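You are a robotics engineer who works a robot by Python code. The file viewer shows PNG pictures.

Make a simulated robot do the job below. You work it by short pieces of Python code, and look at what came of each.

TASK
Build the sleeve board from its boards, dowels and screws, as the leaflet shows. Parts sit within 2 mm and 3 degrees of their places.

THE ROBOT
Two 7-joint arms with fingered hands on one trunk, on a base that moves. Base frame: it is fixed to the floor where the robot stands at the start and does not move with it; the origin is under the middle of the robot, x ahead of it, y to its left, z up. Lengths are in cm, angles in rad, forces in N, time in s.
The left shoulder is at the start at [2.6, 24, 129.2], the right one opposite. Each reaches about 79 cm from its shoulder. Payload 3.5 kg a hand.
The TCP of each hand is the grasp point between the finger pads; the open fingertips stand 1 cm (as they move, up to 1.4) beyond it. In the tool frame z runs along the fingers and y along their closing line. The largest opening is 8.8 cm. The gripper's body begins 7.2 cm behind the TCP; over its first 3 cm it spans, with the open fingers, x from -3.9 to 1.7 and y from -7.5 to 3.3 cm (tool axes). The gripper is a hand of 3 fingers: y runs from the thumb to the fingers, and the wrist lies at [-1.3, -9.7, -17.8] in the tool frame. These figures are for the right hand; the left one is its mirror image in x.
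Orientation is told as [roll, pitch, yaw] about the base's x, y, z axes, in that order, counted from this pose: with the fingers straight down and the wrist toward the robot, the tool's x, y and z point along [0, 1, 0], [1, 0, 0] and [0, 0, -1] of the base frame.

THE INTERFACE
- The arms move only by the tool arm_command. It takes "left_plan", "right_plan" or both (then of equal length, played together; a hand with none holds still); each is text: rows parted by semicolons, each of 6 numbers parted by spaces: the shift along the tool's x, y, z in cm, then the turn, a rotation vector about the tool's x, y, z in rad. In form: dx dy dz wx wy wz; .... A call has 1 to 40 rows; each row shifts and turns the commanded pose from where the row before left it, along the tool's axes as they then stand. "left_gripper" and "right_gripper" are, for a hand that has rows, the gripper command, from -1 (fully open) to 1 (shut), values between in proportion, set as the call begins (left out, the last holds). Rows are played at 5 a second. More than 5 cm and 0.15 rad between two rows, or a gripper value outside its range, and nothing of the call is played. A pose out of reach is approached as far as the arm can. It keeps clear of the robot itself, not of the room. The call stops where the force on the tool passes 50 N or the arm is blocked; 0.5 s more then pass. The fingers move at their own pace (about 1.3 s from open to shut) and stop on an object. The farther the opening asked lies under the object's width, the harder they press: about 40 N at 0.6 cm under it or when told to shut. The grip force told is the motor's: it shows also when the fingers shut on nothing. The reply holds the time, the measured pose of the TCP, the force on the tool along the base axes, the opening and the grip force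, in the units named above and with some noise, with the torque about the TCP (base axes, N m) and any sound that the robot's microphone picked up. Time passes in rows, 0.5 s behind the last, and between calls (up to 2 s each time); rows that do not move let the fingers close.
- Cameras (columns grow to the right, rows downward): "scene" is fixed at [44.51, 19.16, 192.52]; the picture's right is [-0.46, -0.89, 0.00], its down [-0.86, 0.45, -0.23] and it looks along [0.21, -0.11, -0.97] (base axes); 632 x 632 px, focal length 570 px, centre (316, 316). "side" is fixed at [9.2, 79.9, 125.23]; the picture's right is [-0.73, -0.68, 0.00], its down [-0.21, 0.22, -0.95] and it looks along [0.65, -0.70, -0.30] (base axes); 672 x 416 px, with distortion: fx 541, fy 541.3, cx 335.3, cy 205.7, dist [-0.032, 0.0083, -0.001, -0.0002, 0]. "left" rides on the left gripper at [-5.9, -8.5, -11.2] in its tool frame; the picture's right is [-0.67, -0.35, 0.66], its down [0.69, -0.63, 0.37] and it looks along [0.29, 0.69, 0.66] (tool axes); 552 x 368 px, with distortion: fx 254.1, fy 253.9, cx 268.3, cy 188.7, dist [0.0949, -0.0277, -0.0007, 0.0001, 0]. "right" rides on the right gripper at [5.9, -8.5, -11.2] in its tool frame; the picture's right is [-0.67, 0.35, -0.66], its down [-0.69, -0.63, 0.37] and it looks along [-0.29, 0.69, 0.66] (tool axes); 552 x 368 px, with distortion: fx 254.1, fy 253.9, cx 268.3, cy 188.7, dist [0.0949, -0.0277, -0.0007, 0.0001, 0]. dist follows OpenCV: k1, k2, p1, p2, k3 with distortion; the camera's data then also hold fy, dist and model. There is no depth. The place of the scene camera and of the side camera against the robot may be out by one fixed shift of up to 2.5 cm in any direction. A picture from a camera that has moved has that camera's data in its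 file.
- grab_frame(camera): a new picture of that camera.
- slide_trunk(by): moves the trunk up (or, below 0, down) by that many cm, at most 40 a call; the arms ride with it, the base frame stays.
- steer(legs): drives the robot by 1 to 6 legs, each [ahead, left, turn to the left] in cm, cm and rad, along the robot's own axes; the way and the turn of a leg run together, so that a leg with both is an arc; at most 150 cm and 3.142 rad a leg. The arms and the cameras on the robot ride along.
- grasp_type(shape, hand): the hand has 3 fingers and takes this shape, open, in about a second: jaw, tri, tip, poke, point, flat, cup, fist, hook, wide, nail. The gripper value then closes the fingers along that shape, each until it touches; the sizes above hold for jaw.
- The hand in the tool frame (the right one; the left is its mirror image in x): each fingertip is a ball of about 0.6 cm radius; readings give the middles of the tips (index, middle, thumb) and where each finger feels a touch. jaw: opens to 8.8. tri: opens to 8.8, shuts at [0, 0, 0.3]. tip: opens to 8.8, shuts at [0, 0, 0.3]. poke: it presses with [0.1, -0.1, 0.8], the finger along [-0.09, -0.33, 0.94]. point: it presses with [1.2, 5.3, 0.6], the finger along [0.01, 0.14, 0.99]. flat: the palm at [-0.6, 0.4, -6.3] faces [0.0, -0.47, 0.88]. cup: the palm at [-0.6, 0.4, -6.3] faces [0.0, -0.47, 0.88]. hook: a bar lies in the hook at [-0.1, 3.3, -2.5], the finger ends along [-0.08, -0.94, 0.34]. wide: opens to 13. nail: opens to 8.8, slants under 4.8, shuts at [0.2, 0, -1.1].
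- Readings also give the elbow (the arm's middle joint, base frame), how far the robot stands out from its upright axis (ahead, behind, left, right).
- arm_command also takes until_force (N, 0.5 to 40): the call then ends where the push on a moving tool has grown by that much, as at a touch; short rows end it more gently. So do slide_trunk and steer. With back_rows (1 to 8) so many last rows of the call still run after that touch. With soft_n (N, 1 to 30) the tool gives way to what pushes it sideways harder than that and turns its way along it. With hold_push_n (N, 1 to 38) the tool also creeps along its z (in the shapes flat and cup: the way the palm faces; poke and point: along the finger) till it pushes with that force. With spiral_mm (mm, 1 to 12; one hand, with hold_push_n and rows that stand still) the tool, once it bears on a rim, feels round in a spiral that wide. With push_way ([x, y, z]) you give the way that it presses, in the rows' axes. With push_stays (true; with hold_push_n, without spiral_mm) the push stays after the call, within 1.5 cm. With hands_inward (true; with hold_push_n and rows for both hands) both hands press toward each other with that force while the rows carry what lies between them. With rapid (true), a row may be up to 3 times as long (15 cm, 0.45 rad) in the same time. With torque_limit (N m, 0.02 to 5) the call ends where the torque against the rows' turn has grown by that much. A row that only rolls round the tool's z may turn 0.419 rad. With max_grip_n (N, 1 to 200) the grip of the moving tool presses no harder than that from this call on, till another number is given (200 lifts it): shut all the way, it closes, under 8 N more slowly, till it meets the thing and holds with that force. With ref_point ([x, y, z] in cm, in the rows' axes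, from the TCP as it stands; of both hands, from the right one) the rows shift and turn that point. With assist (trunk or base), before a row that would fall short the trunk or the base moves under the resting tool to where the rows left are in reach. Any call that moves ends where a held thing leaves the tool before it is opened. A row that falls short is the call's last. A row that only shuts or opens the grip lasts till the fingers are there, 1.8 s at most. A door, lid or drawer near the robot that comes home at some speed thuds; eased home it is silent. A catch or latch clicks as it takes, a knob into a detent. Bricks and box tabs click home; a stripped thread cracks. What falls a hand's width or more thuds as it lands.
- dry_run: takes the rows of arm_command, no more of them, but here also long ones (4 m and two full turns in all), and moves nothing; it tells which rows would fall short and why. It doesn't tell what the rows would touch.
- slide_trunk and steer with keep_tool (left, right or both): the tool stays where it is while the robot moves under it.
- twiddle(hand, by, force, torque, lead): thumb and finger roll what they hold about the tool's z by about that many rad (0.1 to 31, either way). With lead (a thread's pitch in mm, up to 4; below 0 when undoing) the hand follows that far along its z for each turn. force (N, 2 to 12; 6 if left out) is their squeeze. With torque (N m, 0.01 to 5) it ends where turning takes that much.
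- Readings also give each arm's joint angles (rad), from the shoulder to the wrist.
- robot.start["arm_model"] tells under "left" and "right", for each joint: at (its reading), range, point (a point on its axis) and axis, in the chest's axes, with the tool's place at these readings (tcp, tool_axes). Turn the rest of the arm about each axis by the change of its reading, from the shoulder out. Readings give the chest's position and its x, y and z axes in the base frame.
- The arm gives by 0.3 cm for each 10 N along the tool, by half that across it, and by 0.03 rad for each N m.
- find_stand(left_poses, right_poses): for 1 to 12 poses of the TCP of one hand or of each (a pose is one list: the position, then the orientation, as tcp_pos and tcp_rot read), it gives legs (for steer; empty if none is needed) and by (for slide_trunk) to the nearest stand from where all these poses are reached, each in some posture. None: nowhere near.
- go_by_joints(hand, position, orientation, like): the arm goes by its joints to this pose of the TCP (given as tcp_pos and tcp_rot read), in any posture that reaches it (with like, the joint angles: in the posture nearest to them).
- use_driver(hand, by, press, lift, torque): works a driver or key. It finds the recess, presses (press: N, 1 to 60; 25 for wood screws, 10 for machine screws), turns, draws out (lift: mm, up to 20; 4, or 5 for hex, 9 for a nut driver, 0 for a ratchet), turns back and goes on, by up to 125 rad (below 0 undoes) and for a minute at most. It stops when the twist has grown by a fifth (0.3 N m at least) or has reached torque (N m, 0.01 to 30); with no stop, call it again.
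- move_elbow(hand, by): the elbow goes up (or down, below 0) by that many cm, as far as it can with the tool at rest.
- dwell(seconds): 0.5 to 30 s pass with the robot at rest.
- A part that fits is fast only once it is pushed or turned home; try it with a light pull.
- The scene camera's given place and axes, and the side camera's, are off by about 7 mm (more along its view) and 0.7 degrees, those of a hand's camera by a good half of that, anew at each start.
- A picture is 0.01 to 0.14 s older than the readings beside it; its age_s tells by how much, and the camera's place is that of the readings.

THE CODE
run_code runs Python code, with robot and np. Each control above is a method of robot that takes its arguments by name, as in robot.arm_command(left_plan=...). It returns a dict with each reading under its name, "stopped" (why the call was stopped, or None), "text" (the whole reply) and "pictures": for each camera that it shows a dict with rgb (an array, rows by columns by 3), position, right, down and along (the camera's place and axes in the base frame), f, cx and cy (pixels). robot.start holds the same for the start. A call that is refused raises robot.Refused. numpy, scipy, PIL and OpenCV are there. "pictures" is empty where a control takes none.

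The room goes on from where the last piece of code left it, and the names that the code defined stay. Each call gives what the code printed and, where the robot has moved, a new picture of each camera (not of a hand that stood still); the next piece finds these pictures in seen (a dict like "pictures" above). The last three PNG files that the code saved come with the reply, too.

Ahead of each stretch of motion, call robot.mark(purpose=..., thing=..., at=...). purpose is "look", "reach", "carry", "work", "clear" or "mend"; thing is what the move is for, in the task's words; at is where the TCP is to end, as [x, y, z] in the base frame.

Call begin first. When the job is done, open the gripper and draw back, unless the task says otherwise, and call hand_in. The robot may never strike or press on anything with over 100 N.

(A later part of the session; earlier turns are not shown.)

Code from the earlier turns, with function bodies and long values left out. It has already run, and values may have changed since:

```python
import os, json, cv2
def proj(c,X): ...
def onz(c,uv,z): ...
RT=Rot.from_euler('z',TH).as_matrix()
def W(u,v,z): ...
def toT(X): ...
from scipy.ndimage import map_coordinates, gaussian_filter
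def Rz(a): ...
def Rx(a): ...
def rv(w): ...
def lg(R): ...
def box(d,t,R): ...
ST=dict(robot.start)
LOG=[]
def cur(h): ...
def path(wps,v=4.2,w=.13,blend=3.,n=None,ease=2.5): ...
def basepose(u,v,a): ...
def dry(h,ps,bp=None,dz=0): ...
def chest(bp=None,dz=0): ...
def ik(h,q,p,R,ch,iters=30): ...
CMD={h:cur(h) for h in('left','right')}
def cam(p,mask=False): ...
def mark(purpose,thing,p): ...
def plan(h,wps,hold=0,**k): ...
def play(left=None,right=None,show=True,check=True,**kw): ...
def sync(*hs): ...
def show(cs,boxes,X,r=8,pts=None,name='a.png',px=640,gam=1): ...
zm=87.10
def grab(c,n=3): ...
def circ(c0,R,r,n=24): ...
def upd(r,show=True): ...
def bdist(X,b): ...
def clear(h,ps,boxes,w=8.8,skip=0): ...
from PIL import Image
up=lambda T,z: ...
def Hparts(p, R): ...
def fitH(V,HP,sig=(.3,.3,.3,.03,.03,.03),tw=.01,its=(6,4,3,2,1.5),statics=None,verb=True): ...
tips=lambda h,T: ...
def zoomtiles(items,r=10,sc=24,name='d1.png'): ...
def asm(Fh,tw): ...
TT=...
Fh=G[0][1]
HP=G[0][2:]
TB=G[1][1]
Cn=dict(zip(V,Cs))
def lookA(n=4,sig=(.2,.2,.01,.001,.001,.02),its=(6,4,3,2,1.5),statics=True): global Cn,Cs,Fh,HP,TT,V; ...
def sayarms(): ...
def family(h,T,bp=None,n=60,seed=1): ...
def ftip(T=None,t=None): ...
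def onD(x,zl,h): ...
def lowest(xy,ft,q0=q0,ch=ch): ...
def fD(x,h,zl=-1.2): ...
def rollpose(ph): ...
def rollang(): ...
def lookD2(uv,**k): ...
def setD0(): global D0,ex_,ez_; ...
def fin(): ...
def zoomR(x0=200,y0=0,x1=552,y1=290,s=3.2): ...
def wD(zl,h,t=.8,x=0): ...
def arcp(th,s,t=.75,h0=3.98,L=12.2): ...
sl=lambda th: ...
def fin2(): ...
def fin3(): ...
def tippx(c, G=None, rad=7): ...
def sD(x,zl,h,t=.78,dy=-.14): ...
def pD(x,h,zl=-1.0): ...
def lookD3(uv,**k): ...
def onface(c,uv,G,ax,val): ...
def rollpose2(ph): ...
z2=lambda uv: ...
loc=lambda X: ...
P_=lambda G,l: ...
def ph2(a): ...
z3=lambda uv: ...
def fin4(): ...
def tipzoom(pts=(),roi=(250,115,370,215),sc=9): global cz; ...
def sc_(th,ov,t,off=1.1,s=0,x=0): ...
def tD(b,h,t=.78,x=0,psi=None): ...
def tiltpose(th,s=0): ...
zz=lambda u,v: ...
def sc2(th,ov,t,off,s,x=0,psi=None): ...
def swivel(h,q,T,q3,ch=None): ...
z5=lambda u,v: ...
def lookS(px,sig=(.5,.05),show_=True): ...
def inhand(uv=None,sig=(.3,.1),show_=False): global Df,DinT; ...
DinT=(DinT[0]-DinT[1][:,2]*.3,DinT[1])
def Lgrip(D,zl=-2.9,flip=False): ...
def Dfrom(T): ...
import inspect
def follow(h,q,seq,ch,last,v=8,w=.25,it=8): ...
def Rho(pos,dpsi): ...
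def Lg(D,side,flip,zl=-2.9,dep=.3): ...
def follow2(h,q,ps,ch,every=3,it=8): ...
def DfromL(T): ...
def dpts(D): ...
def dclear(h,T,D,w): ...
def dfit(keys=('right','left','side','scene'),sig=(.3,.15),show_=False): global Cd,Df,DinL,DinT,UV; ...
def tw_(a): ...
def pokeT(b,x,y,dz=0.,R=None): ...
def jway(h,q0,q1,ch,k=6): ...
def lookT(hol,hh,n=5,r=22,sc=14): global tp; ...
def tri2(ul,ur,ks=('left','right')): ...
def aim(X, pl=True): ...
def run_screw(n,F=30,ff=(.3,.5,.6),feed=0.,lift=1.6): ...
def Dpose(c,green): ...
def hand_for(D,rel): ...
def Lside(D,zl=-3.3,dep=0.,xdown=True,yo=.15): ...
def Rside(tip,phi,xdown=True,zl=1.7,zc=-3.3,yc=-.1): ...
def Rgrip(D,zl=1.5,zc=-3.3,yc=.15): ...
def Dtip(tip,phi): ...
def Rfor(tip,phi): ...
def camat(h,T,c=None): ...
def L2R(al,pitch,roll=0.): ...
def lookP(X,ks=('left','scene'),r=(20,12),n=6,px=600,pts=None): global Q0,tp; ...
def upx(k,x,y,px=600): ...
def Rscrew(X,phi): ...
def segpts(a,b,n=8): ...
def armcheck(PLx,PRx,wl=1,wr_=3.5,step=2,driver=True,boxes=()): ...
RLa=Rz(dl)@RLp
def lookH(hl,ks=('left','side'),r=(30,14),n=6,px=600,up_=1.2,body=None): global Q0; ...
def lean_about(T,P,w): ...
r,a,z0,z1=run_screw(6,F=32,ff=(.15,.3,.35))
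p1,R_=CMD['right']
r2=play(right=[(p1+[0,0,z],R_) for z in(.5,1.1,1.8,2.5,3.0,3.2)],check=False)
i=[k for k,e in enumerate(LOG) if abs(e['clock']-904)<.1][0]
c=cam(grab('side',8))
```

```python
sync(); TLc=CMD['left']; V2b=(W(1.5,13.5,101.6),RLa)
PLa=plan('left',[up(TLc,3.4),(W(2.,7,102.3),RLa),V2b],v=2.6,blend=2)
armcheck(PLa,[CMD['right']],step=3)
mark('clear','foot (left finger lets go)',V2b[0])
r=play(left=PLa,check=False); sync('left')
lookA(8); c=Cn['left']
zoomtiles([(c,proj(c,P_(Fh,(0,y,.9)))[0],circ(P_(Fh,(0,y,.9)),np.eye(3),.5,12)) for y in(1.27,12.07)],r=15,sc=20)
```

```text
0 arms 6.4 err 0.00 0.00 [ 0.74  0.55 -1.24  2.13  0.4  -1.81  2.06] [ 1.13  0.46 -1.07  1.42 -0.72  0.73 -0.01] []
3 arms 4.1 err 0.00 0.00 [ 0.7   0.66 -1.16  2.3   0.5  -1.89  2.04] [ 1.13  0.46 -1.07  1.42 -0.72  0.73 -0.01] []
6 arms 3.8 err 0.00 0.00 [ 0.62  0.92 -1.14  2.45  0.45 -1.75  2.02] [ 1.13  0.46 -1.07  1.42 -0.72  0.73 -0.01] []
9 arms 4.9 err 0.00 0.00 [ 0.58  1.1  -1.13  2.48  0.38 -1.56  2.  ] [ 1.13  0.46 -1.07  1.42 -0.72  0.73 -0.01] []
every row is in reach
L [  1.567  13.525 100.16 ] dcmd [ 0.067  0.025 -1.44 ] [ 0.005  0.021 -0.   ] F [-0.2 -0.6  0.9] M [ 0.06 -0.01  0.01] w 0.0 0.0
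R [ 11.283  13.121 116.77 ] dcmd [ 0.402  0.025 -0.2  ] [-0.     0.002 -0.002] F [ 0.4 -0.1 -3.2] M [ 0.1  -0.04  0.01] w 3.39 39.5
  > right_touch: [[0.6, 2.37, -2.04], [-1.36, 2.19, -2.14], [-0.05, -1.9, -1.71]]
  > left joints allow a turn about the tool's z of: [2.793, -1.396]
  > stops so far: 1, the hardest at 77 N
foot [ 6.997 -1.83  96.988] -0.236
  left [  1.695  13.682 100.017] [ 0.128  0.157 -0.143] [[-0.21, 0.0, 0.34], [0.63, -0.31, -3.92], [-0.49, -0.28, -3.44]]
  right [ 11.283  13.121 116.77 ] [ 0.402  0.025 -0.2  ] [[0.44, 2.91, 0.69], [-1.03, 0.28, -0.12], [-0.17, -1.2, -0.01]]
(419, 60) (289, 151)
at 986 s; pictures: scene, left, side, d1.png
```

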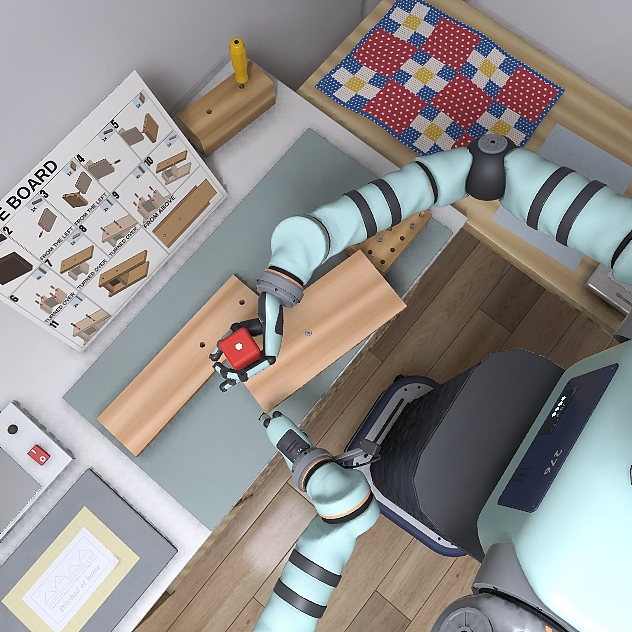

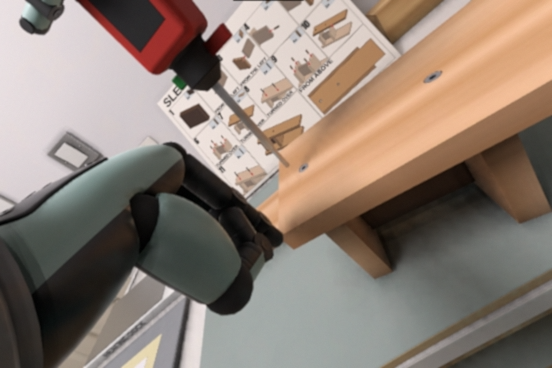

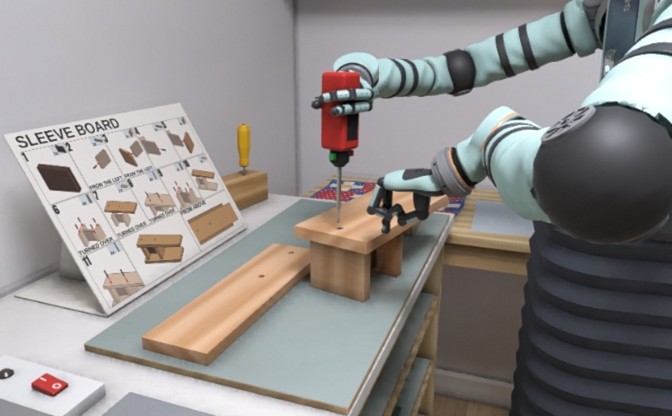

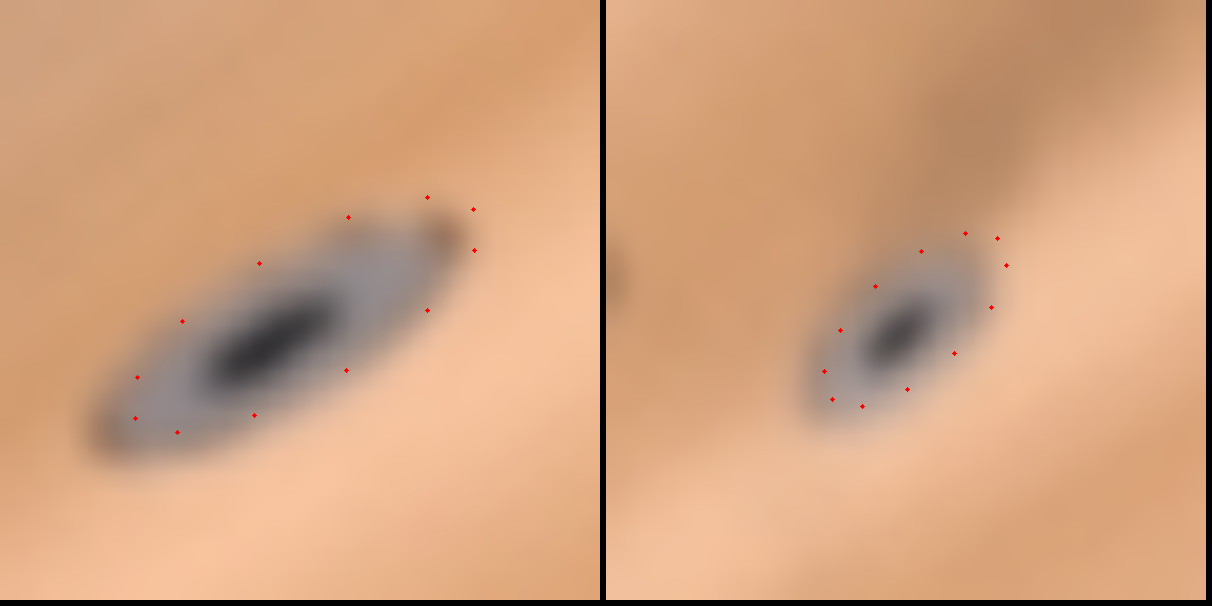

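```python
c=Cn['scene']
for uv in[(447,228),(208,528),(330,377)]: print('mat',toT(onz(c,np.array(uv,float),zm)[0]))
for uv in[(467,222),(165,592),(330,390)]: print('bench',toT(onz(c,np.array(uv,float),zm-.4)[0]))
for b in HP+[Fh,TB]: print(b['d'],toT(b['t']),np.round(Fh['R'].T@(b['t']-Fh['t']),2),np.round(Fh['R'].T@b['R'],2).tolist())
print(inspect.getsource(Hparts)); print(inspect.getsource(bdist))
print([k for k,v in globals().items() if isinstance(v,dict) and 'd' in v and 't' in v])
im=c['rgb'][330:450,270:390]; Image.fromarray(cv2.resize(im,None,fx=6,fy=6,interpolation=cv2.INTER_CUBIC)).save('a.png')
```

```text
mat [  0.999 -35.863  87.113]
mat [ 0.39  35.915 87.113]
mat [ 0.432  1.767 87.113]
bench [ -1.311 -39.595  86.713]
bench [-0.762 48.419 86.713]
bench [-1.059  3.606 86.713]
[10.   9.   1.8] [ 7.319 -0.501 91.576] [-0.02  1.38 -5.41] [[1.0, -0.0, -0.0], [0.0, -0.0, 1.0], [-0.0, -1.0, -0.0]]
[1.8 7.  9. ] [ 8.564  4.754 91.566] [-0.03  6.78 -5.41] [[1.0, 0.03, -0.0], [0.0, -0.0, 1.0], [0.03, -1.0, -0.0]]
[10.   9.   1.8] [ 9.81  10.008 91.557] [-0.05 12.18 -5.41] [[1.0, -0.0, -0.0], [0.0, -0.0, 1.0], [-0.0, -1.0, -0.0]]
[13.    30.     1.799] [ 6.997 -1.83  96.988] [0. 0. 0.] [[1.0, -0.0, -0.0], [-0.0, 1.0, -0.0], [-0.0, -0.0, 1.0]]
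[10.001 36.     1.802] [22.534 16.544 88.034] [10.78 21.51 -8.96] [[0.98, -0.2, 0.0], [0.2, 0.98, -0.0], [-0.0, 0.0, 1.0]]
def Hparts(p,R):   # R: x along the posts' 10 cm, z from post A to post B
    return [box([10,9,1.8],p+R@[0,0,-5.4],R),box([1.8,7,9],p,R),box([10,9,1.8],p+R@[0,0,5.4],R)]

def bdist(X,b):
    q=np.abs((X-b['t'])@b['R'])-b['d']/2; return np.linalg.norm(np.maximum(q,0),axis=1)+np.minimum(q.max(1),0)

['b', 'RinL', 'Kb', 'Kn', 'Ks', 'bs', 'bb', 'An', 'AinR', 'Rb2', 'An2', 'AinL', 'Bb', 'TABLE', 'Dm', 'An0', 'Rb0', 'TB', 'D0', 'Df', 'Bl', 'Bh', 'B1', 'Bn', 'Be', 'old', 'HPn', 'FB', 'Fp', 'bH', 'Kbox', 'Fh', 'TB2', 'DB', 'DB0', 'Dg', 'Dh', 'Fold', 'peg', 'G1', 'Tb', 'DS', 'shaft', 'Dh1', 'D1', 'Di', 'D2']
at 986 s; pictures: a.png
```

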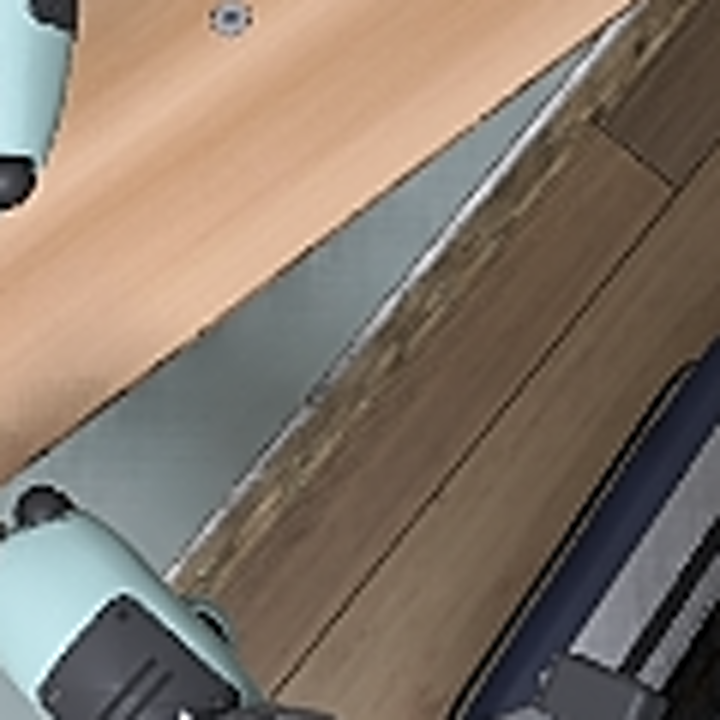

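```python
for uv in[(333.3,383.3),(335.3,384)]: print(toT(onz(c,np.array(uv,float),zm-.2)[0]))
sync(); ch=chest()
def Lpost(F,zg=6.2,dep=3.0):
    z=F['R'][:,0]; x=F['R'][:,2]; R=np.c_[x,np.cross(z,x),z]; return P_(F,(-5+dep,1.38,-9.9+zg))-R[:,1]*.1,R
GL=Lpost(Fh); FinL=(GL[1].T@(Fh['t']-GL[0]),GL[1].T@Fh['R']); print(toT(GL[0]))
def FfromL(T): return box(Fh['d'],T[0]+T[1]@FinL[0],T[1]@FinL[1])
def flip_path(G,Fend,n=26,mg=2.2):
    Te=hand_for(Fend,FinL); dR=lg(Te[1]@(G[1]@Rz(-np.pi)).T); out=[]
    for s in np.linspace(0,1,n+1):
        R=rv(dR*s)@G[1]@Rz(-np.pi*s); F=FfromL((np.zeros(3),R)); low=min((b['t']+np.array([[x,y,z] for x in(-.5,.5) for y in(-.5,.5) for z in(-.5,.5)])*b['d']@b['R'].T)[:,2].min() for b in [F]+asm(F,0))
        p=G[0]*(1-s)+Te[0]*s; p[2]=zm-low+mg; out.append((p,R))
    z=np.array([T[0][2] for T in out]); zs=np.maximum(z,gaussian_filter(z,2,mode='nearest')); return [(np.r_[T[0][:2],h],T[1]) for T,h in zip(out,zs)],Te
for yw,vc in((-.03,13.5),(-.15,13.5),(-.15,18)):
    Fend=box(Fh['d'],W(7.8,vc,zm+.9),RT@Rz(yw)@Rx(np.pi)); FP,Te=flip_path(GL,Fend); pre=(GL[0]-GL[1][:,2]*7,GL[1])
    for bp in(None,(-42,-5.5,.08),(-44,0,0)):
        b_=None if bp is None else basepose(*bp); print(yw,vc,bp); q=ik('left',[.2,.3,-.2,1.8,-1.2,.6,.3],*pre,chest(b_),60)[0]
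        follow2('left',q,[pre]*1+path([pre,GL])+FP+[Te],chest(b_),6)
```

```text
0 0.000 el [-43.  25. 101.] wr [-16.  15.  94.] tcp [-1.  2. 93.]
6 [-0.08  0.3  -0.53  1.84 -1.53  0.46 -0.06] dq 0.24 0.00 0.000 el [-35.  26. 100.] wr [-10.  14.  98.] tcp [ 5.  0. 97.]
12 [-0.21  0.05 -0.31  1.8  -1.06  0.77 -0.2 ] dq 0.06 0.00 0.000 el [-39.  19.  99.] wr [-10.  14.  96.] tcp [  5.   3. 102.]
18 [-0.29 -0.19 -0.21  1.68 -0.71  0.95 -0.12] dq 0.06 0.00 0.000 el [-40.  12. 100.] wr [-12.  10.  93.] tcp [  6.   6. 103.]
24 [-0.37 -0.39 -0.22  1.68 -0.3   0.88  0.07] dq 0.08 0.00 0.000 el [-40.   6. 102.] wr [-12.   6.  94.] tcp [  6.   8. 103.]
30 [-0.36 -0.4  -0.26  1.6   0.39  0.86  0.1 ] dq 0.11 0.11 0.005 el [-40.   6. 102.] wr [-13.   3.  93.] tcp [ 6. 11. 97.]
33 [-0.29 -0.34 -0.26  1.47  0.62  0.93  0.18] dq 0.14 0.00 0.000 el [-38.   8. 101.] wr [-12.   3.  90.] tcp [ 6. 12. 92.]
-0.03 13.5 (-42, -5.5, 0.08)
0 [-0.08  0.25 -0.45  1.69 -1.41  0.61 -0.32] dq 0.00 0.00 0.000 el [-43.  25.  99.] wr [-16.  15.  94.] tcp [-1.  2. 93.]
6 [ 0.14  0.24 -0.47  1.6  -1.47  0.53 -0.1 ] dq 0.22 0.00 0.000 el [-36.  25. 100.] wr [-10.  14.  98.] tcp [ 5.  0. 97.]
12 [ 0.04  0.01 -0.23  1.56 -1.06  0.78 -0.17] dq 0.06 0.00 0.000 el [-39.  19.  99.] wr [-10.  14.  96.] tcp [  5.   3. 102.]
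18 [-0.02 -0.23 -0.08  1.45 -0.72  0.93 -0.11] dq 0.06 0.00 0.000 el [-40.  12. 100.] wr [-12.  10.  93.] tcp [  6.   6. 103.]
24 [-0.07 -0.4  -0.05  1.47 -0.26  0.86  0.04] dq 0.12 0.40 0.015 el [-40.   7. 101.] wr [-13.   6.  94.] tcp [  6.   8. 103.]
30 [-0.05 -0.4  -0.12  1.39  0.49  0.88  0.02] dq 0.11 0.20 0.006 el [-40.   7. 101.] wr [-12.   3.  93.] tcp [ 6. 11. 97.]
33 [ 0.01 -0.34 -0.15  1.24  0.7   0.96  0.12] dq 0.16 0.00 0.000 el [-39.   8. 101.] wr [-12.   3.  90.] tcp [ 6. 12. 92.]
-0.03 13.5 (-44, 0, 0)
0 [-0.05  0.17 -0.48  1.65 -1.42  0.48 -0.29] dq 0.00 0.00 0.000 el [-42.  28.  99.] wr [-16.  15.  94.] tcp [-1.  2. 93.]
6 [ 0.18  0.19 -0.51  1.55 -1.47  0.39 -0.05] dq 0.27 0.00 0.000 el [-34.  28. 100.] wr [-10.  14.  98.] tcp [ 5.  0. 97.]
12 [ 0.06 -0.08 -0.22  1.52 -1.04  0.72 -0.26] dq 0.06 0.00 0.000 el [-38.  21.  99.] wr [-10.  14.  96.] tcp [  5.   3. 102.]
18 [ 0.02 -0.31 -0.06  1.38 -0.68  0.94 -0.25] dq 0.06 0.00 0.000 el [-39.  15. 100.] wr [-12.  10.  93.] tcp [  6.   6. 103.]
24 [ 0.   -0.4  -0.1   1.37 -0.1   0.97 -0.22] dq 0.13 0.54 0.018 el [-40.  12. 101.] wr [-12.   6.  94.] tcp [  6.   8. 103.]
30 [ 0.05 -0.4  -0.17  1.26  0.54  1.09 -0.13] dq 0.09 0.02 0.000 el [-39.  12. 102.] wr [-12.   3.  93.] tcp [ 6. 11. 97.]
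33 [ 0.11 -0.35 -0.19  1.11  0.72  1.18  0.03] dq 0.17 0.00 0.000 el [-37.  13. 101.] wr [-12.   3.  90.] tcp [ 6. 12. 92.]
-0.15 13.5 None
0 [-0.31  0.28 -0.48  1.88 -1.41  0.61 -0.4 ] dq 0.00 0.00 0.000 el [-43.  25. 101.] wr [-16.  15.  94.] tcp [-1.  2. 93.]
6 [-0.08  0.3  -0.53  1.84 -1.53  0.46 -0.06] dq 0.24 0.00 0.000 el [-35.  26. 100.] wr [-10.  14.  98.] tcp [ 5.  0. 97.]
12 [-0.2   0.08 -0.31  1.79 -1.05  0.78 -0.18] dq 0.06 0.00 0.000 el [-38.  20.  99.] wr [-10.  15.  96.] tcp [  5.   3. 102.]
18 [-0.27 -0.15 -0.22  1.68 -0.71  0.95 -0.06] dq 0.06 0.00 0.000 el [-39.  13. 100.] wr [-11.  12.  93.] tcp [  5.   6. 103.]
24 [-0.37 -0.34 -0.22  1.71 -0.32  0.83  0.19] dq 0.07 0.00 0.000 el [-41.   8. 102.] wr [-13.   7.  94.] tcp [  6.   9. 103.]
30 [-0.4  -0.4  -0.21  1.66  0.26  0.67  0.35] dq 0.12 0.22 0.011 el [-41.   6. 103.] wr [-14.   5.  93.] tcp [ 6. 11. 97.]
33 [-0.34 -0.35 -0.2   1.54  0.52  0.7   0.38] dq 0.14 0.00 0.000 el [-40.   7. 102.] wr [-13.   5.  90.] tcp [ 6. 12. 92.]
-0.15 13.5 (-42, -5.5, 0.08)
0 [-0.08  0.25 -0.45  1.69 -1.41  0.61 -0.32] dq 0.00 0.00 0.000 el [-43.  25.  99.] wr [-16.  15.  94.] tcp [-1.  2. 93.]
6 [ 0.14  0.24 -0.47  1.6  -1.47  0.53 -0.1 ] dq 0.22 0.00 0.000 el [-36.  25. 100.] wr [-10.  14.  98.] tcp [ 5.  0. 97.]
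12 [ 0.05  0.03 -0.23  1.56 -1.06  0.8  -0.16] dq 0.06 0.00 0.000 el [-38.  19.  99.] wr [-10.  15.  96.] tcp [  5.   3. 102.]
18 [-0.01 -0.19 -0.1   1.46 -0.72  0.94 -0.04] dq 0.06 0.00 0.000 el [-39.  13.  99.] wr [-11.  12.  93.] tcp [  5.   6. 103.]
24 [-0.08 -0.38 -0.05  1.5  -0.33  0.8   0.2 ] dq 0.07 0.00 0.000 el [-41.   7. 101.] wr [-13.   7.  94.] tcp [  6.   9. 103.]
30 [-0.09 -0.4  -0.07  1.46  0.37  0.67  0.24] dq 0.13 0.46 0.016 el [-41.   7. 101.] wr [-13.   6.  93.] tcp [ 6. 11. 97.]
33 [-0.05 -0.34 -0.1   1.33  0.64  0.73  0.28] dq 0.15 0.00 0.000 el [-40.   9. 101.] wr [-13.   5.  90.] tcp [ 6. 12. 92.]
-0.15 13.5 (-44, 0, 0)
0 [-0.05  0.17 -0.48  1.65 -1.42  0.48 -0.29] dq 0.00 0.00 0.000 el [-42.  28.  99.] wr [-16.  15.  94.] tcp [-1.  2. 93.]
6 [ 0.18  0.19 -0.51  1.55 -1.47  0.39 -0.05] dq 0.27 0.00 0.000 el [-34.  28. 100.] wr [-10.  14.  98.] tcp [ 5.  0. 97.]
12 [ 0.07 -0.05 -0.23  1.51 -1.04  0.73 -0.24] dq 0.06 0.00 0.000 el [-38.  22.  99.] wr [-10.  15.  96.] tcp [  5.   3. 102.]
18 [ 0.03 -0.27 -0.08  1.39 -0.69  0.94 -0.18] dq 0.06 0.00 0.000 el [-39.  16. 100.] wr [-11.  12.  93.] tcp [  5.   6. 103.]
24 [-0.02 -0.4  -0.07  1.41 -0.21  0.88 -0.03] dq 0.12 0.43 0.015 el [-40.  12. 101.] wr [-13.   8.  94.] tcp [  6.   9. 103.]
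30 [-0.02 -0.4  -0.13  1.35  0.49  0.88  0.02] dq 0.11 0.14 0.004 el [-40.  12. 101.] wr [-13.   5.  93.] tcp [ 6. 11. 97.]
33 [ 0.03 -0.34 -0.16  1.22  0.7   0.94  0.14] dq 0.16 0.00 0.000 el [-39.  14. 101.] wr [-13.   5.  90.] tcp [ 6. 12. 92.]
-0.15 18 None
0 [-0.31  0.28 -0.48  1.88 -1.41  0.61 -0.4 ] dq 0.00 0.00 0.000 el [-43.  25. 101.] wr [-16.  15.  94.] tcp [-1.  2. 93.]
6 [-0.08  0.3  -0.53  1.84 -1.53  0.46 -0.06] dq 0.24 0.00 0.000 el [-35.  26. 100.] wr [-10.  14.  98.] tcp [ 5.  0. 97.]
12 [-0.2   0.09 -0.29  1.8  -1.04  0.79 -0.18] dq 0.06 0.00 0.000 el [-38.  21.  99.] wr [-10.  16.  96.] tcp [  5.   4. 102.]
18 [-0.27 -0.11 -0.18  1.7  -0.7   0.95 -0.03] dq 0.06 0.00 0.000 el [-39.  14. 100.] wr [-11.  14.  93.] tcp [  5.   8. 103.]
24 [-0.35 -0.29 -0.16  1.75 -0.31  0.79  0.27] dq 0.07 0.00 0.000 el [-41.   9. 101.] wr [-13.  10.  94.] tcp [  6.  12. 103.]
30 [-0.39 -0.4  -0.1   1.72  0.18  0.56  0.52] dq 0.09 0.02 0.001 el [-41.   6. 102.] wr [-13.   9.  93.] tcp [ 6. 16. 97.]
33 [-0.34 -0.35 -0.07  1.6   0.43  0.55  0.57] dq 0.14 0.00 0.000 el [-40.   8. 102.] wr [-13.  10.  90.] tcp [ 6. 17. 92.]
-0.15 18 (-42, -5.5, 0.08)
0 [-0.08  0.25 -0.45  1.69 -1.41  0.61 -0.32] dq 0.00 0.00 0.000 el [-43.  25.  99.] wr [-16.  15.  94.] tcp [-1.  2. 93.]
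6 [ 0.14  0.24 -0.47  1.6  -1.47  0.53 -0.1 ] dq 0.22 0.00 0.000 el [-36.  25. 100.] wr [-10.  14.  98.] tcp [ 5.  0. 97.]
12 [ 0.05  0.05 -0.22  1.56 -1.05  0.81 -0.15] dq 0.06 0.00 0.000 el [-38.  20.  99.] wr [-10.  16.  96.] tcp [  5.   4. 102.]
18 [-0.01 -0.15 -0.07  1.47 -0.72  0.94 -0.  ] dq 0.06 0.00 0.000 el [-40.  14.  99.] wr [-11.  14.  93.] tcp [  5.   8. 103.]
24 [-0.07 -0.33 -0.    1.54 -0.33  0.76  0.29] dq 0.07 0.00 0.000 el [-41.   9. 101.] wr [-13.  10.  94.] tcp [  6.  12. 103.]
30 [-0.09 -0.4   0.06  1.51  0.25  0.54  0.44] dq 0.12 0.55 0.020 el [-41.   7. 101.] wr [-13.  10.  93.] tcp [ 6. 16. 97.]
33 [-0.05 -0.35  0.05  1.39  0.53  0.56  0.46] dq 0.15 0.00 0.000 el [-40.   9. 101.] wr [-13.  10.  90.] tcp [ 6. 17. 92.]
-0.15 18 (-44, 0, 0)
0 [-0.05  0.17 -0.48  1.65 -1.42  0.48 -0.29] dq 0.00 0.00 0.000 el [-42.  28.  99.] wr [-16.  15.  94.] tcp [-1.  2. 93.]
6 [ 0.18  0.19 -0.51  1.55 -1.47  0.39 -0.05] dq 0.27 0.00 0.000 el [-34.  28. 100.] wr [-10.  14.  98.] tcp [ 5.  0. 97.]
12 [ 0.06 -0.03 -0.22  1.52 -1.03  0.74 -0.22] dq 0.06 0.00 0.000 el [-38.  22.  99.] wr [-10.  16.  96.] tcp [  5.   4. 102.]
18 [ 0.02 -0.23 -0.06  1.42 -0.69  0.93 -0.14] dq 0.06 0.00 0.000 el [-39.  17. 100.] wr [-11.  14.  93.] tcp [  5.   8. 103.]
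24 [-0.03 -0.4  -0.    1.47 -0.28  0.83  0.1 ] dq 0.08 0.00 0.000 el [-41.  12. 101.] wr [-13.  10.  94.] tcp [  6.  12. 103.]
30 [-0.05 -0.4  -0.02  1.44  0.43  0.72  0.17] dq 0.12 0.27 0.009 el [-41.  12. 101.] wr [-13.  10.  93.] tcp [ 6. 16. 97.]
33 [-0.01 -0.33 -0.04  1.31  0.67  0.78  0.24] dq 0.15 0.00 0.000 el [-40.  14. 101.] wr [-13.  10.  90.] tcp [ 6. 17. 92.]
at 986 s; pictures: none, as the robot has not moved
```

```python
print(toT(onz(c,np.array((333.3,383.3)),zm)[0]),toT(onz(c,np.array((335.3,384)),zm-.3)[0]))
TLc=CMD['left']; pre=(GL[0]-GL[1][:,2]*7.5,GL[1])
qb=ik('left',[.1,.6,-.8,1.9,-1.6,.3,.1],*up(pre,4),ch,60)[0]; print(ST['left_joint angles'],qb)
J=jway('left',ST['left_joint angles'],qb,ch,5)
for T in J: print(np.round(toT(T[0]),1),np.round(T[1][:,2]@RT,2),np.round(T[1][:,1]@RT,2))
for yw,vc in((-.05,13.5),(-.15,13.5),(-.15,18)):
    Fend=box(Fh['d'],W(7.8,vc,zm+.9),RT@Rz(yw)@Rx(np.pi)); FP,Te=flip_path(GL,Fend,n=16)
    seq=J+[pre,GL]+FP+[Te]
    for bp in(None,(-42,-5.5,.08),(-44,-2,-.1)):
        print(yw,vc,bp,dry('left',seq,None if bp is None else basepose(*bp)).split('\n')[0])
```

```text
[-0.776  2.293 87.113] [-1.131  2.128 86.813]
[0.6, 1.093, -1.19, 2.464, 0.36, -1.562, 2.033] [-0.229  0.5   -0.639  2.045 -1.272  0.313 -0.223]
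[  2.5   8.7 100.3] [ 0.47 -0.15 -0.87] [ 0.82 -0.3   0.49]
[  3.1   5.5 100.8] [ 0.66 -0.16 -0.73] [ 0.55 -0.56  0.62]
[  2.8   3.7 101.1] [ 0.85 -0.15 -0.51] [ 0.22 -0.77  0.59]
[  1.2   2.7 100.1] [ 0.96 -0.15 -0.24] [-0.06 -0.93  0.37]
[-1.9  1.8 97.3] [ 0.97 -0.23  0.  ] [-0.23 -0.97  0.  ]
-0.05 13.5 None every row is in reach
-0.05 13.5 (-42, -5.5, 0.08) every row is in reach
-0.05 13.5 (-44, -2, -0.1) every row is in reach
-0.15 13.5 None every row is in reach
-0.15 13.5 (-42, -5.5, 0.08) every row is in reach
-0.15 13.5 (-44, -2, -0.1) every row is in reach
-0.15 18 None every row is in reach
-0.15 18 (-42, -5.5, 0.08) every row is in reach
-0.15 18 (-44, -2, -0.1) every row is in reach
at 986 s; pictures: scene, side
```

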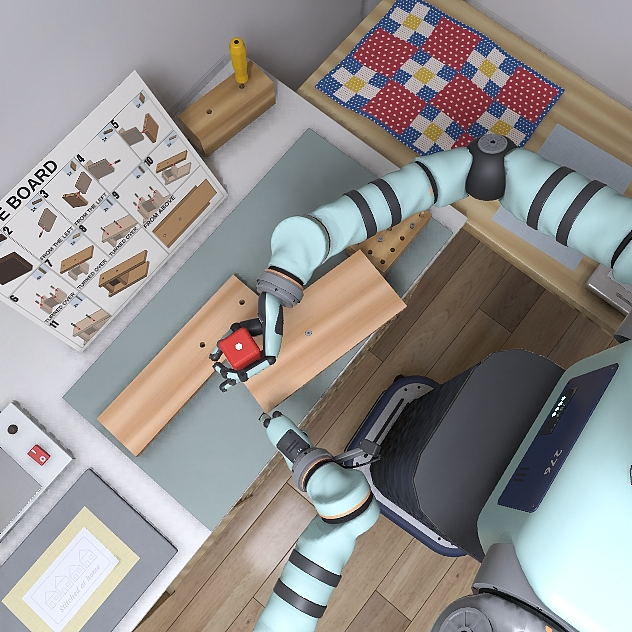

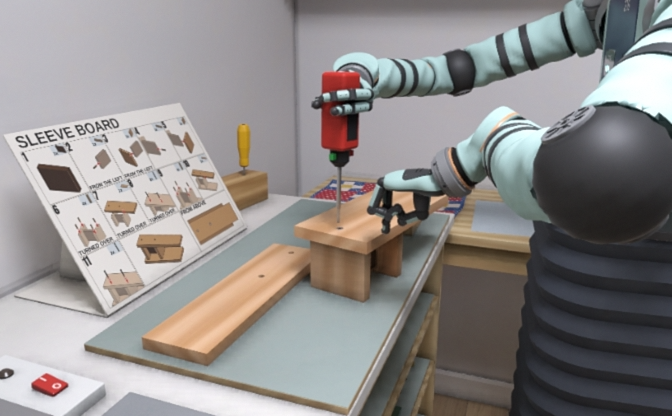

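```python
BENCH=box([60,110,6],W(-1.0+30,10,zm-3),RT)
def Lpost(F,zg=6.2,dep=3.05,dy=.07):
    z=F['R'][:,0]; x=F['R'][:,2]; R=np.c_[x,np.cross(z,x),z]; return P_(F,(-5+dep,1.38,-9.9+zg))-R[:,1]*.1,Rz(dy)@R
GL=Lpost(Fh); pre=(GL[0]-Fh['R'][:,0]*7.5,GL[1])
qb=ik('left',[.1,.6,-.8,1.9,-1.6,.3,.1],*up(pre,3),ch,60)[0]; J=jway('left',ST['left_joint angles'],qb,ch,5)
pp=[W(.3,11,101),W(-1.5,8.3,101),W(-2.6,5.5,100),W(-2.8,3.2,97.3)]
PLa=plan('left',[(p,T[1]) for p,T in zip(pp,J[:4])]+[pre],v=2.5,w=.14,blend=2)
TRc=CMD['right']; RP=Rfor(W(31,-24,101.5),0)
PRa=plan('right',[(TRc[0]+RT@[1.5,-2,2.5],TRc[1]),Rfor(W(20,-10,102),35),RP],v=3.2,w=.12,blend=4)
print(len(PLa),len(PRa)); armcheck(PLa,PRa,wl=6,boxes=[Fh,BENCH])
clear('left',path([pre,GL],v=1),dict(foot=Fh,A=HP[0],rail=HP[1],B=HP[2],bench=BENCH),w=5)
```

```text
18 17
0 arms 5.1 err 0.00 0.00 [ 0.6   1.09 -1.2   2.46  0.32 -1.53  2.01] [ 1.13  0.47 -1.06  1.43 -0.72  0.74 -0.01] [(2.7, -1.0), (11.0, 7.7)]
2 arms 8.5 err 0.00 0.00 [ 0.6   1.14 -1.28  2.47  0.08 -1.34  1.91] [ 1.13  0.58 -1.03  1.5  -0.7   0.7   0.05] [(3.6, -1.2), (11.2, 9.6)]
4 arms 13.3 err 0.00 0.00 [ 0.58  1.14 -1.38  2.46 -0.25 -1.2   1.81] [ 1.08  0.74 -1.02  1.63 -0.68  0.52  0.18] [(4.3, 0.1), (11.2, 9.8)]
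6 arms 17.9 err 0.00 0.00 [ 0.57  1.12 -1.48  2.42 -0.57 -1.13  1.72] [ 1.04  0.88 -1.02  1.72 -0.65  0.34  0.29] [(4.7, 3.5), (10.9, 9.9)]
8 arms 22.4 err 0.00 0.00 [ 0.57  1.04 -1.57  2.35 -0.8  -1.14  1.6 ] [ 1.03  0.99 -1.04  1.77 -0.62  0.16  0.4 ] [(4.4, 7.0), (10.4, 10.0)]
10 arms 27.4 err 0.00 0.00 [ 0.59  0.97 -1.66  2.26 -0.97 -1.16  1.46] [ 1.04  1.07 -1.08  1.76 -0.57  0.    0.48] [(3.6, 11.1), (9.6, 9.9)]
12 arms 32.6 err 0.00 0.00 [ 0.62  0.9  -1.73  2.15 -1.08 -1.18  1.31] [ 1.07  1.12 -1.13  1.71 -0.5  -0.15  0.53] [(2.7, 15.4), (8.5, 9.8)]
14 arms 37.1 err 0.00 0.00 [ 0.67  0.83 -1.8   2.03 -1.15 -1.16  1.15] [ 1.12  1.13 -1.2   1.63 -0.4  -0.28  0.57] [(2.1, 19.8), (6.9, 9.6)]
16 arms 38.7 err 0.00 0.00 [ 0.7   0.79 -1.85  1.93 -1.19 -1.15  1.01] [ 1.14  1.12 -1.22  1.59 -0.36 -0.33  0.57] [(2.3, 21.6), (5.4, 9.5)]
17 arms 38.8 err 0.00 0.00 [ 0.7   0.78 -1.85  1.92 -1.2  -1.14  0.99] [ 1.14  1.12 -1.22  1.59 -0.36 -0.33  0.57] [(2.5, 21.6), (5.1, 9.5)]
every row is in reach
left {'foot': (1.0, 'row', 6, 'pt', 4), 'A': (1.2, 'row', 8, 'pt', 7), 'rail': (0.3, 'row', 10, 'pt', 2), 'B': (6.0, 'row', 5, 'pt', 2), 'bench': (1.1, 'row', 10, 'pt', 15)}
at 986 s; pictures: scene, side
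```

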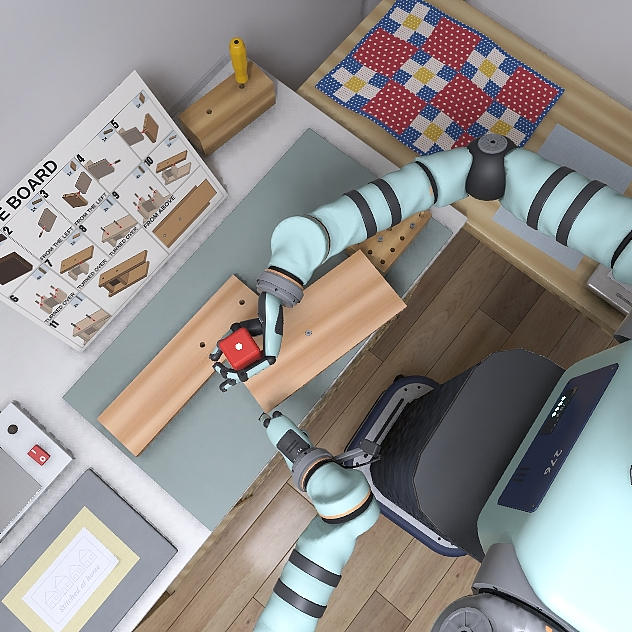

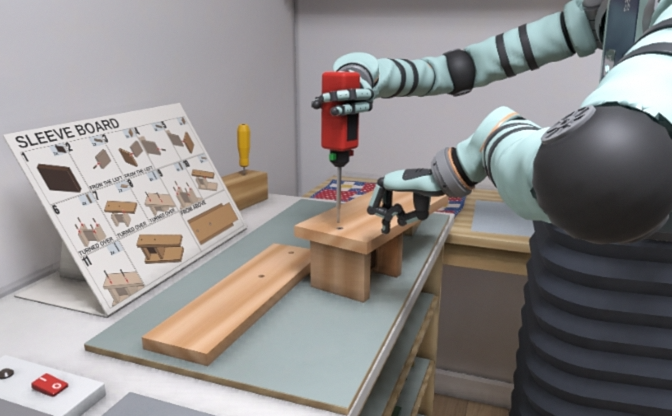

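```python
mark('reach','inner post (to turn the assembly over)',GL[0])
upd(robot.grasp_type(shape='jaw',hand='left'),False)
r=play(left=PLa,right=PRa,check=False,left_gripper=-.15); sayarms()
lookA(4); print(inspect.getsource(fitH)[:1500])
show([Cn['left'],Cn['side']],[Fh]+HP,P_(Fh,(-2,4,-4)),r=11,px=600)
```

```text
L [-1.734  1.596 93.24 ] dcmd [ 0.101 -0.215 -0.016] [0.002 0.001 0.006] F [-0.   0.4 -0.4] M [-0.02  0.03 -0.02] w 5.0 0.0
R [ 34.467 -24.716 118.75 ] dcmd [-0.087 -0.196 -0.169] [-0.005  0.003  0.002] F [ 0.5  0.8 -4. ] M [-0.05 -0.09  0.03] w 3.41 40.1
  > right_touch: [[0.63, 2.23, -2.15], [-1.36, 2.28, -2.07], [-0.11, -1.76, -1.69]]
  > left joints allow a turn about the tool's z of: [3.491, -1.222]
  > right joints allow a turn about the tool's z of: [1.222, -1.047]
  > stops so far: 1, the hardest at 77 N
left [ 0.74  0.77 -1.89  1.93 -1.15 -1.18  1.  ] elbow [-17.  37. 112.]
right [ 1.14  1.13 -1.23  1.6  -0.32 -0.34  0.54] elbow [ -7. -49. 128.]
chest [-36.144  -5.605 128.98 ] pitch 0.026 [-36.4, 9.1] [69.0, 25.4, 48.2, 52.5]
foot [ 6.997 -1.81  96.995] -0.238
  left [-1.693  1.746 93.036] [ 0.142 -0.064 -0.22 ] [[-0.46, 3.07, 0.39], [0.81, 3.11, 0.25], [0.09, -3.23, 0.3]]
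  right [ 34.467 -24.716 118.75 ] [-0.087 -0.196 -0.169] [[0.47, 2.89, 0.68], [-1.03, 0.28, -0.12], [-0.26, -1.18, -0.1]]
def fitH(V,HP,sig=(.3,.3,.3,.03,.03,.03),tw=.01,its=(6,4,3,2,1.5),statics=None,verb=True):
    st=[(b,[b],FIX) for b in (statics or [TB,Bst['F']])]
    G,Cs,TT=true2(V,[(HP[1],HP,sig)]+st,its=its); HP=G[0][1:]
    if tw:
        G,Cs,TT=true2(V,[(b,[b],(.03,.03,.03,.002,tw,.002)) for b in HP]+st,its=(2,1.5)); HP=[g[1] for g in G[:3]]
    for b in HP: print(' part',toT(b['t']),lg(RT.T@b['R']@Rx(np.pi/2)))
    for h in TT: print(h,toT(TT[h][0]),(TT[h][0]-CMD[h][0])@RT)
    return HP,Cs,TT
at 991 s; pictures: scene, right, left, side, a.png
```

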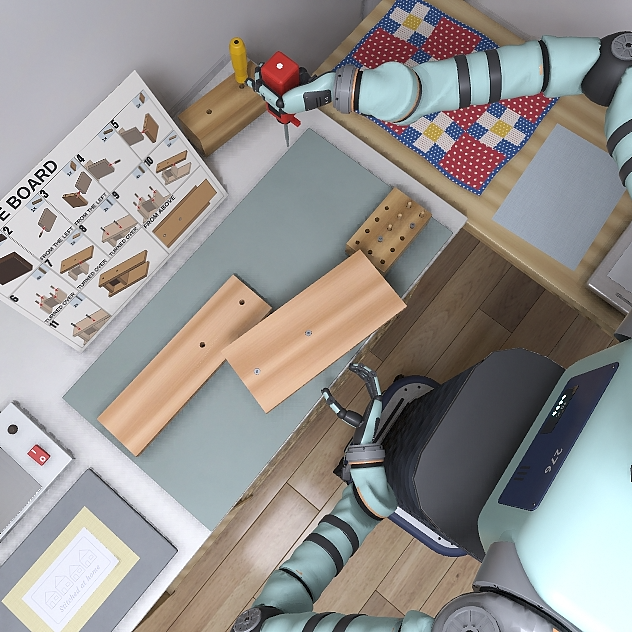

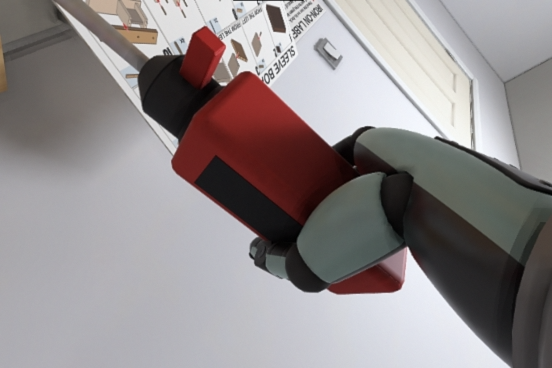

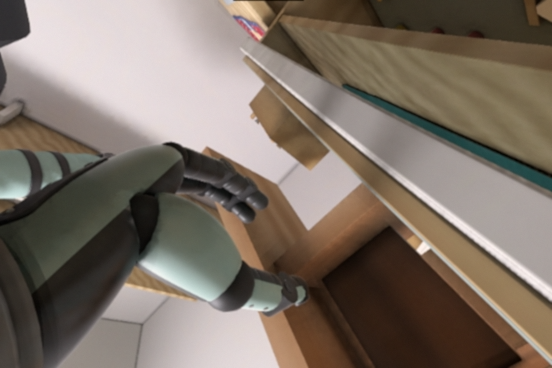

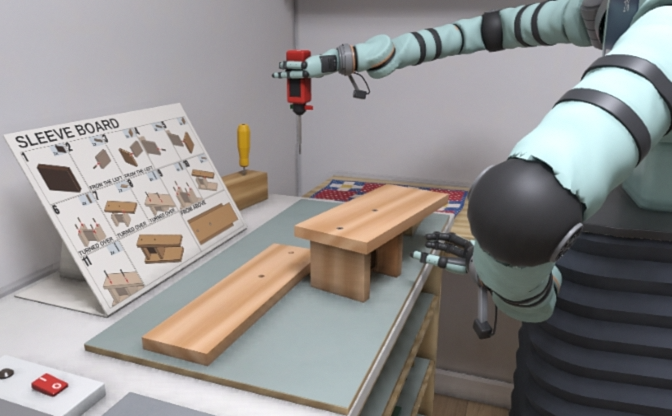

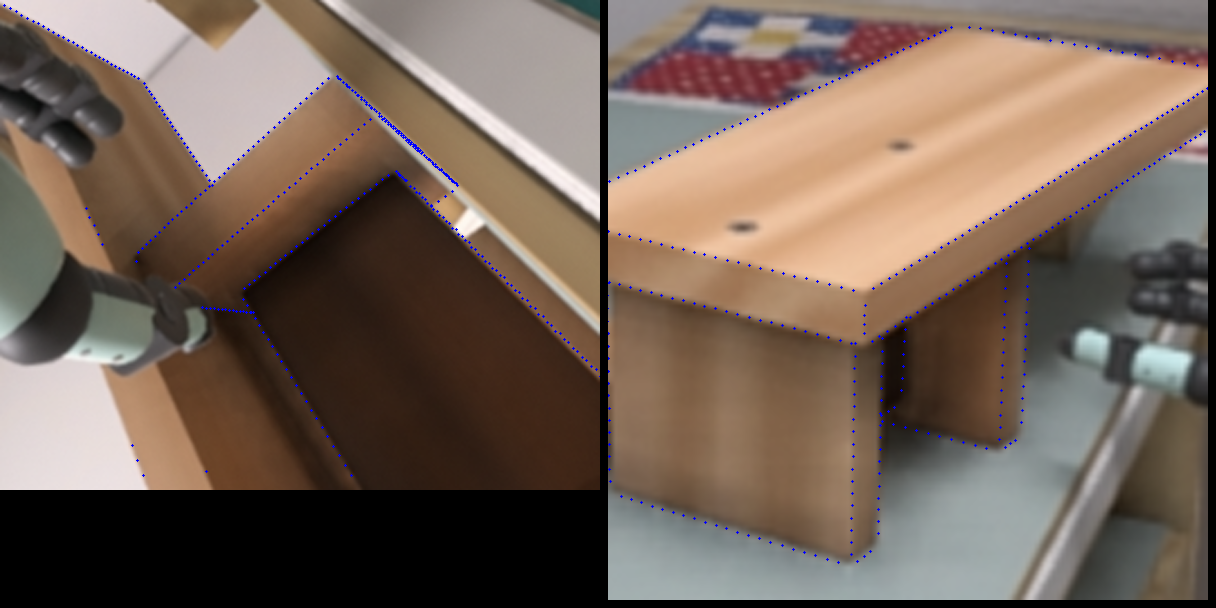

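```python
G0=Lpost(Fh,zg=6.15,dep=3.0); off=CMD['left'][0]-TT['left'][0]; GL=(G0[0]+off,G0[1])
r=play(left=plan('left',[GL],v=1.7,ease=3),left_gripper=0.)
if not r.get('stopped'): r=play(left=[GL]*5,check=False,left_gripper=1,max_grip_n=200)
lookA(3); Tt=TT['left']; print('tips on the foot frame',np.round((tips('left',Tt)-Fh['t'])@Fh['R'],2).tolist())
```

```text
L [ 5.303  0.103 93.45 ] dcmd [ 0.037 -0.05  -0.008] [0.003 0.002 0.007] F [-0.2  0.2 -0.6] M [ 0.    0.   -0.01] w 4.37 0.0
R [ 34.579 -24.785 118.75 ] dcmd [ 0.025 -0.265 -0.169] [0.002 0.006 0.003] F [-0.8  0.4 -2.2] M [-0.01 -0.12 -0.02] w 3.41 39.9
  > right_touch: [[0.6, 2.34, -2.05], [-1.26, 2.19, -2.14], [-0.1, -1.88, -1.77]]
  > left joints allow a turn about the tool's z of: [3.142, -1.571]
  > stops so far: 1, the hardest at 77 N
L [ 5.529  0.225 93.5  ] dcmd [0.262 0.071 0.042] [0.001 0.003 0.002] F [0.9 0.8 1.9] M [-0.01  0.02 -0.06] w 1.34 39.5
R [ 34.582 -24.754 118.75 ] dcmd [ 0.027 -0.234 -0.169] [0.002 0.006 0.003] F [ 0.6  0.3 -3.8] M [ 0.   -0.12  0.01] w 3.41 39.7
  > left_touch: [[-0.61, 1.41, 0.31], [0.84, 1.37, 0.34], [-0.08, -0.42, 0.14]]
  > right_touch: [[0.63, 2.33, -2.07], [-1.29, 2.25, -2.1], [-0.09, -1.78, -1.69]]
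  > left joints allow a turn about the tool's z of: [3.142, -1.571]
  > stops so far: 1, the hardest at 77 N
foot [ 6.987 -1.806 97.001] -0.235
  left [ 5.412  0.342 93.311] [ 0.145  0.188 -0.147] [[-0.63, 1.61, 0.29], [0.89, 1.63, 0.19], [-0.08, -0.67, 0.26]]
  right [ 34.582 -24.754 118.75 ] [ 0.027 -0.234 -0.169] [[0.44, 2.95, 0.74], [-1.03, 0.28, -0.12], [-0.14, -1.22, -0.09]]
tips on the foot frame [[-1.64, 0.15, -4.32], [-1.74, 0.11, -2.8], [-1.83, 2.42, -3.76]]
at 997 s; pictures: scene, left, side
```

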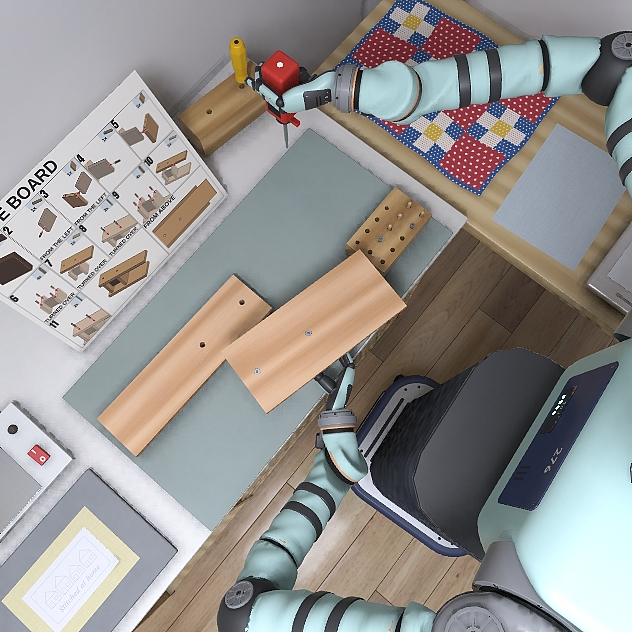

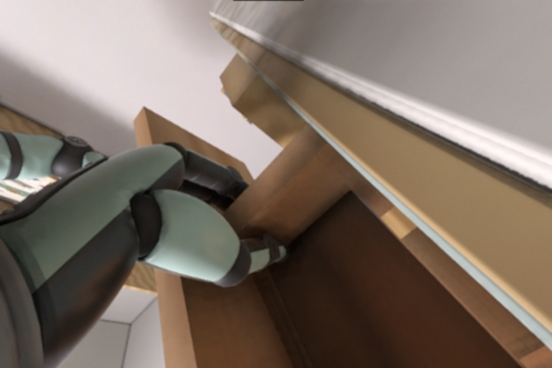

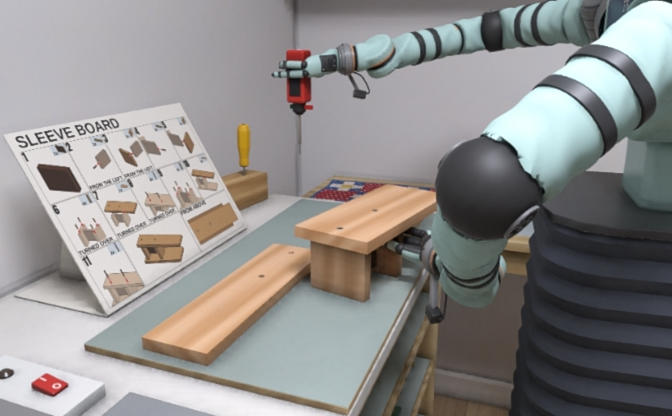

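```python
Tt=TT['left']; FinL=(Tt[1].T@(Fh['t']-Tt[0]),Tt[1].T@Fh['R']); HinF=[(Fh['R'].T@(b['t']-Fh['t']),Fh['R'].T@b['R'],b['d']) for b in HP]
def HPof(F): return [box(d,F['t']+F['R']@t,F['R']@R) for t,R,d in HinF]
def lookHeld(sig=(.3,.3,.3,.06,.06,.06),n=2,its=(12,8,5,3,2,1.5)):
    global Fh,HP,FinL
    Fh=FfromL(cur('left')); HP=HPof(Fh); lookA(n,sig=sig,its=its); Tt=TT['left']; old=FinL; FinL=(Tt[1].T@(Fh['t']-Tt[0]),Tt[1].T@Fh['R'])
    print('turn in hand',lg(FinL[1]@old[1].T),'tips',np.round((tips('left',Tt)-Fh['t'])@Fh['R'],2).tolist())
    show([Cn['left'],Cn['side']],[Fh]+HP,P_(Fh,(0,2,-2)),r=16,px=600)
mark('carry','assembly: turn it over onto its foot',W(5.8,12,91.7))
r=play(left=plan('left',[up(CMD['left'],2.8)],n=5),check=False); lookHeld()
```

```text
L [ 5.381  0.081 96.25 ] dcmd [ 0.114 -0.072 -0.008] [0.003 0.007 0.003] F [ 0.7  1.1 -7. ] M [ 0.07  0.1  -0.02] w 1.28 39.7
R [ 34.632 -24.764 118.72 ] dcmd [ 0.077 -0.244 -0.199] [0.003 0.007 0.002] F [ 0.9  0.3 -2.6] M [-0.01 -0.09 -0.02] w 3.41 40.2
  > left_touch: [[-0.58, 1.32, 0.3], [0.72, 1.26, 0.29], [-0.35, -0.43, 0.12]]
  > right_touch: [[0.65, 2.28, -2.08], [-1.26, 2.25, -2.13], [-0.17, -1.79, -1.68]]
  > left joints allow a turn about the tool's z of: [3.142, -1.745]
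  > stops so far: 1, the hardest at 77 N
foot [ 7.497 -1.415 99.9  ] -0.172
  left [ 5.407  0.279 96.074] [ 0.14   0.125 -0.184] [[-0.53, 1.69, 0.38], [0.82, 1.57, 0.33], [-0.4, -0.66, 0.25]]
  right [ 34.632 -24.764 118.72 ] [ 0.077 -0.244 -0.199] [[0.37, 2.82, 0.64], [-1.03, 0.28, -0.12], [-0.14, -1.22, -0.09]]
turn in hand [ 0.065 -0.109 -0.057] tips [[-1.47, -0.1, -4.56], [-1.66, -0.07, -3.22], [-1.63, 2.24, -4.3]]
at 999 s; pictures: scene, left, side, a.png
```

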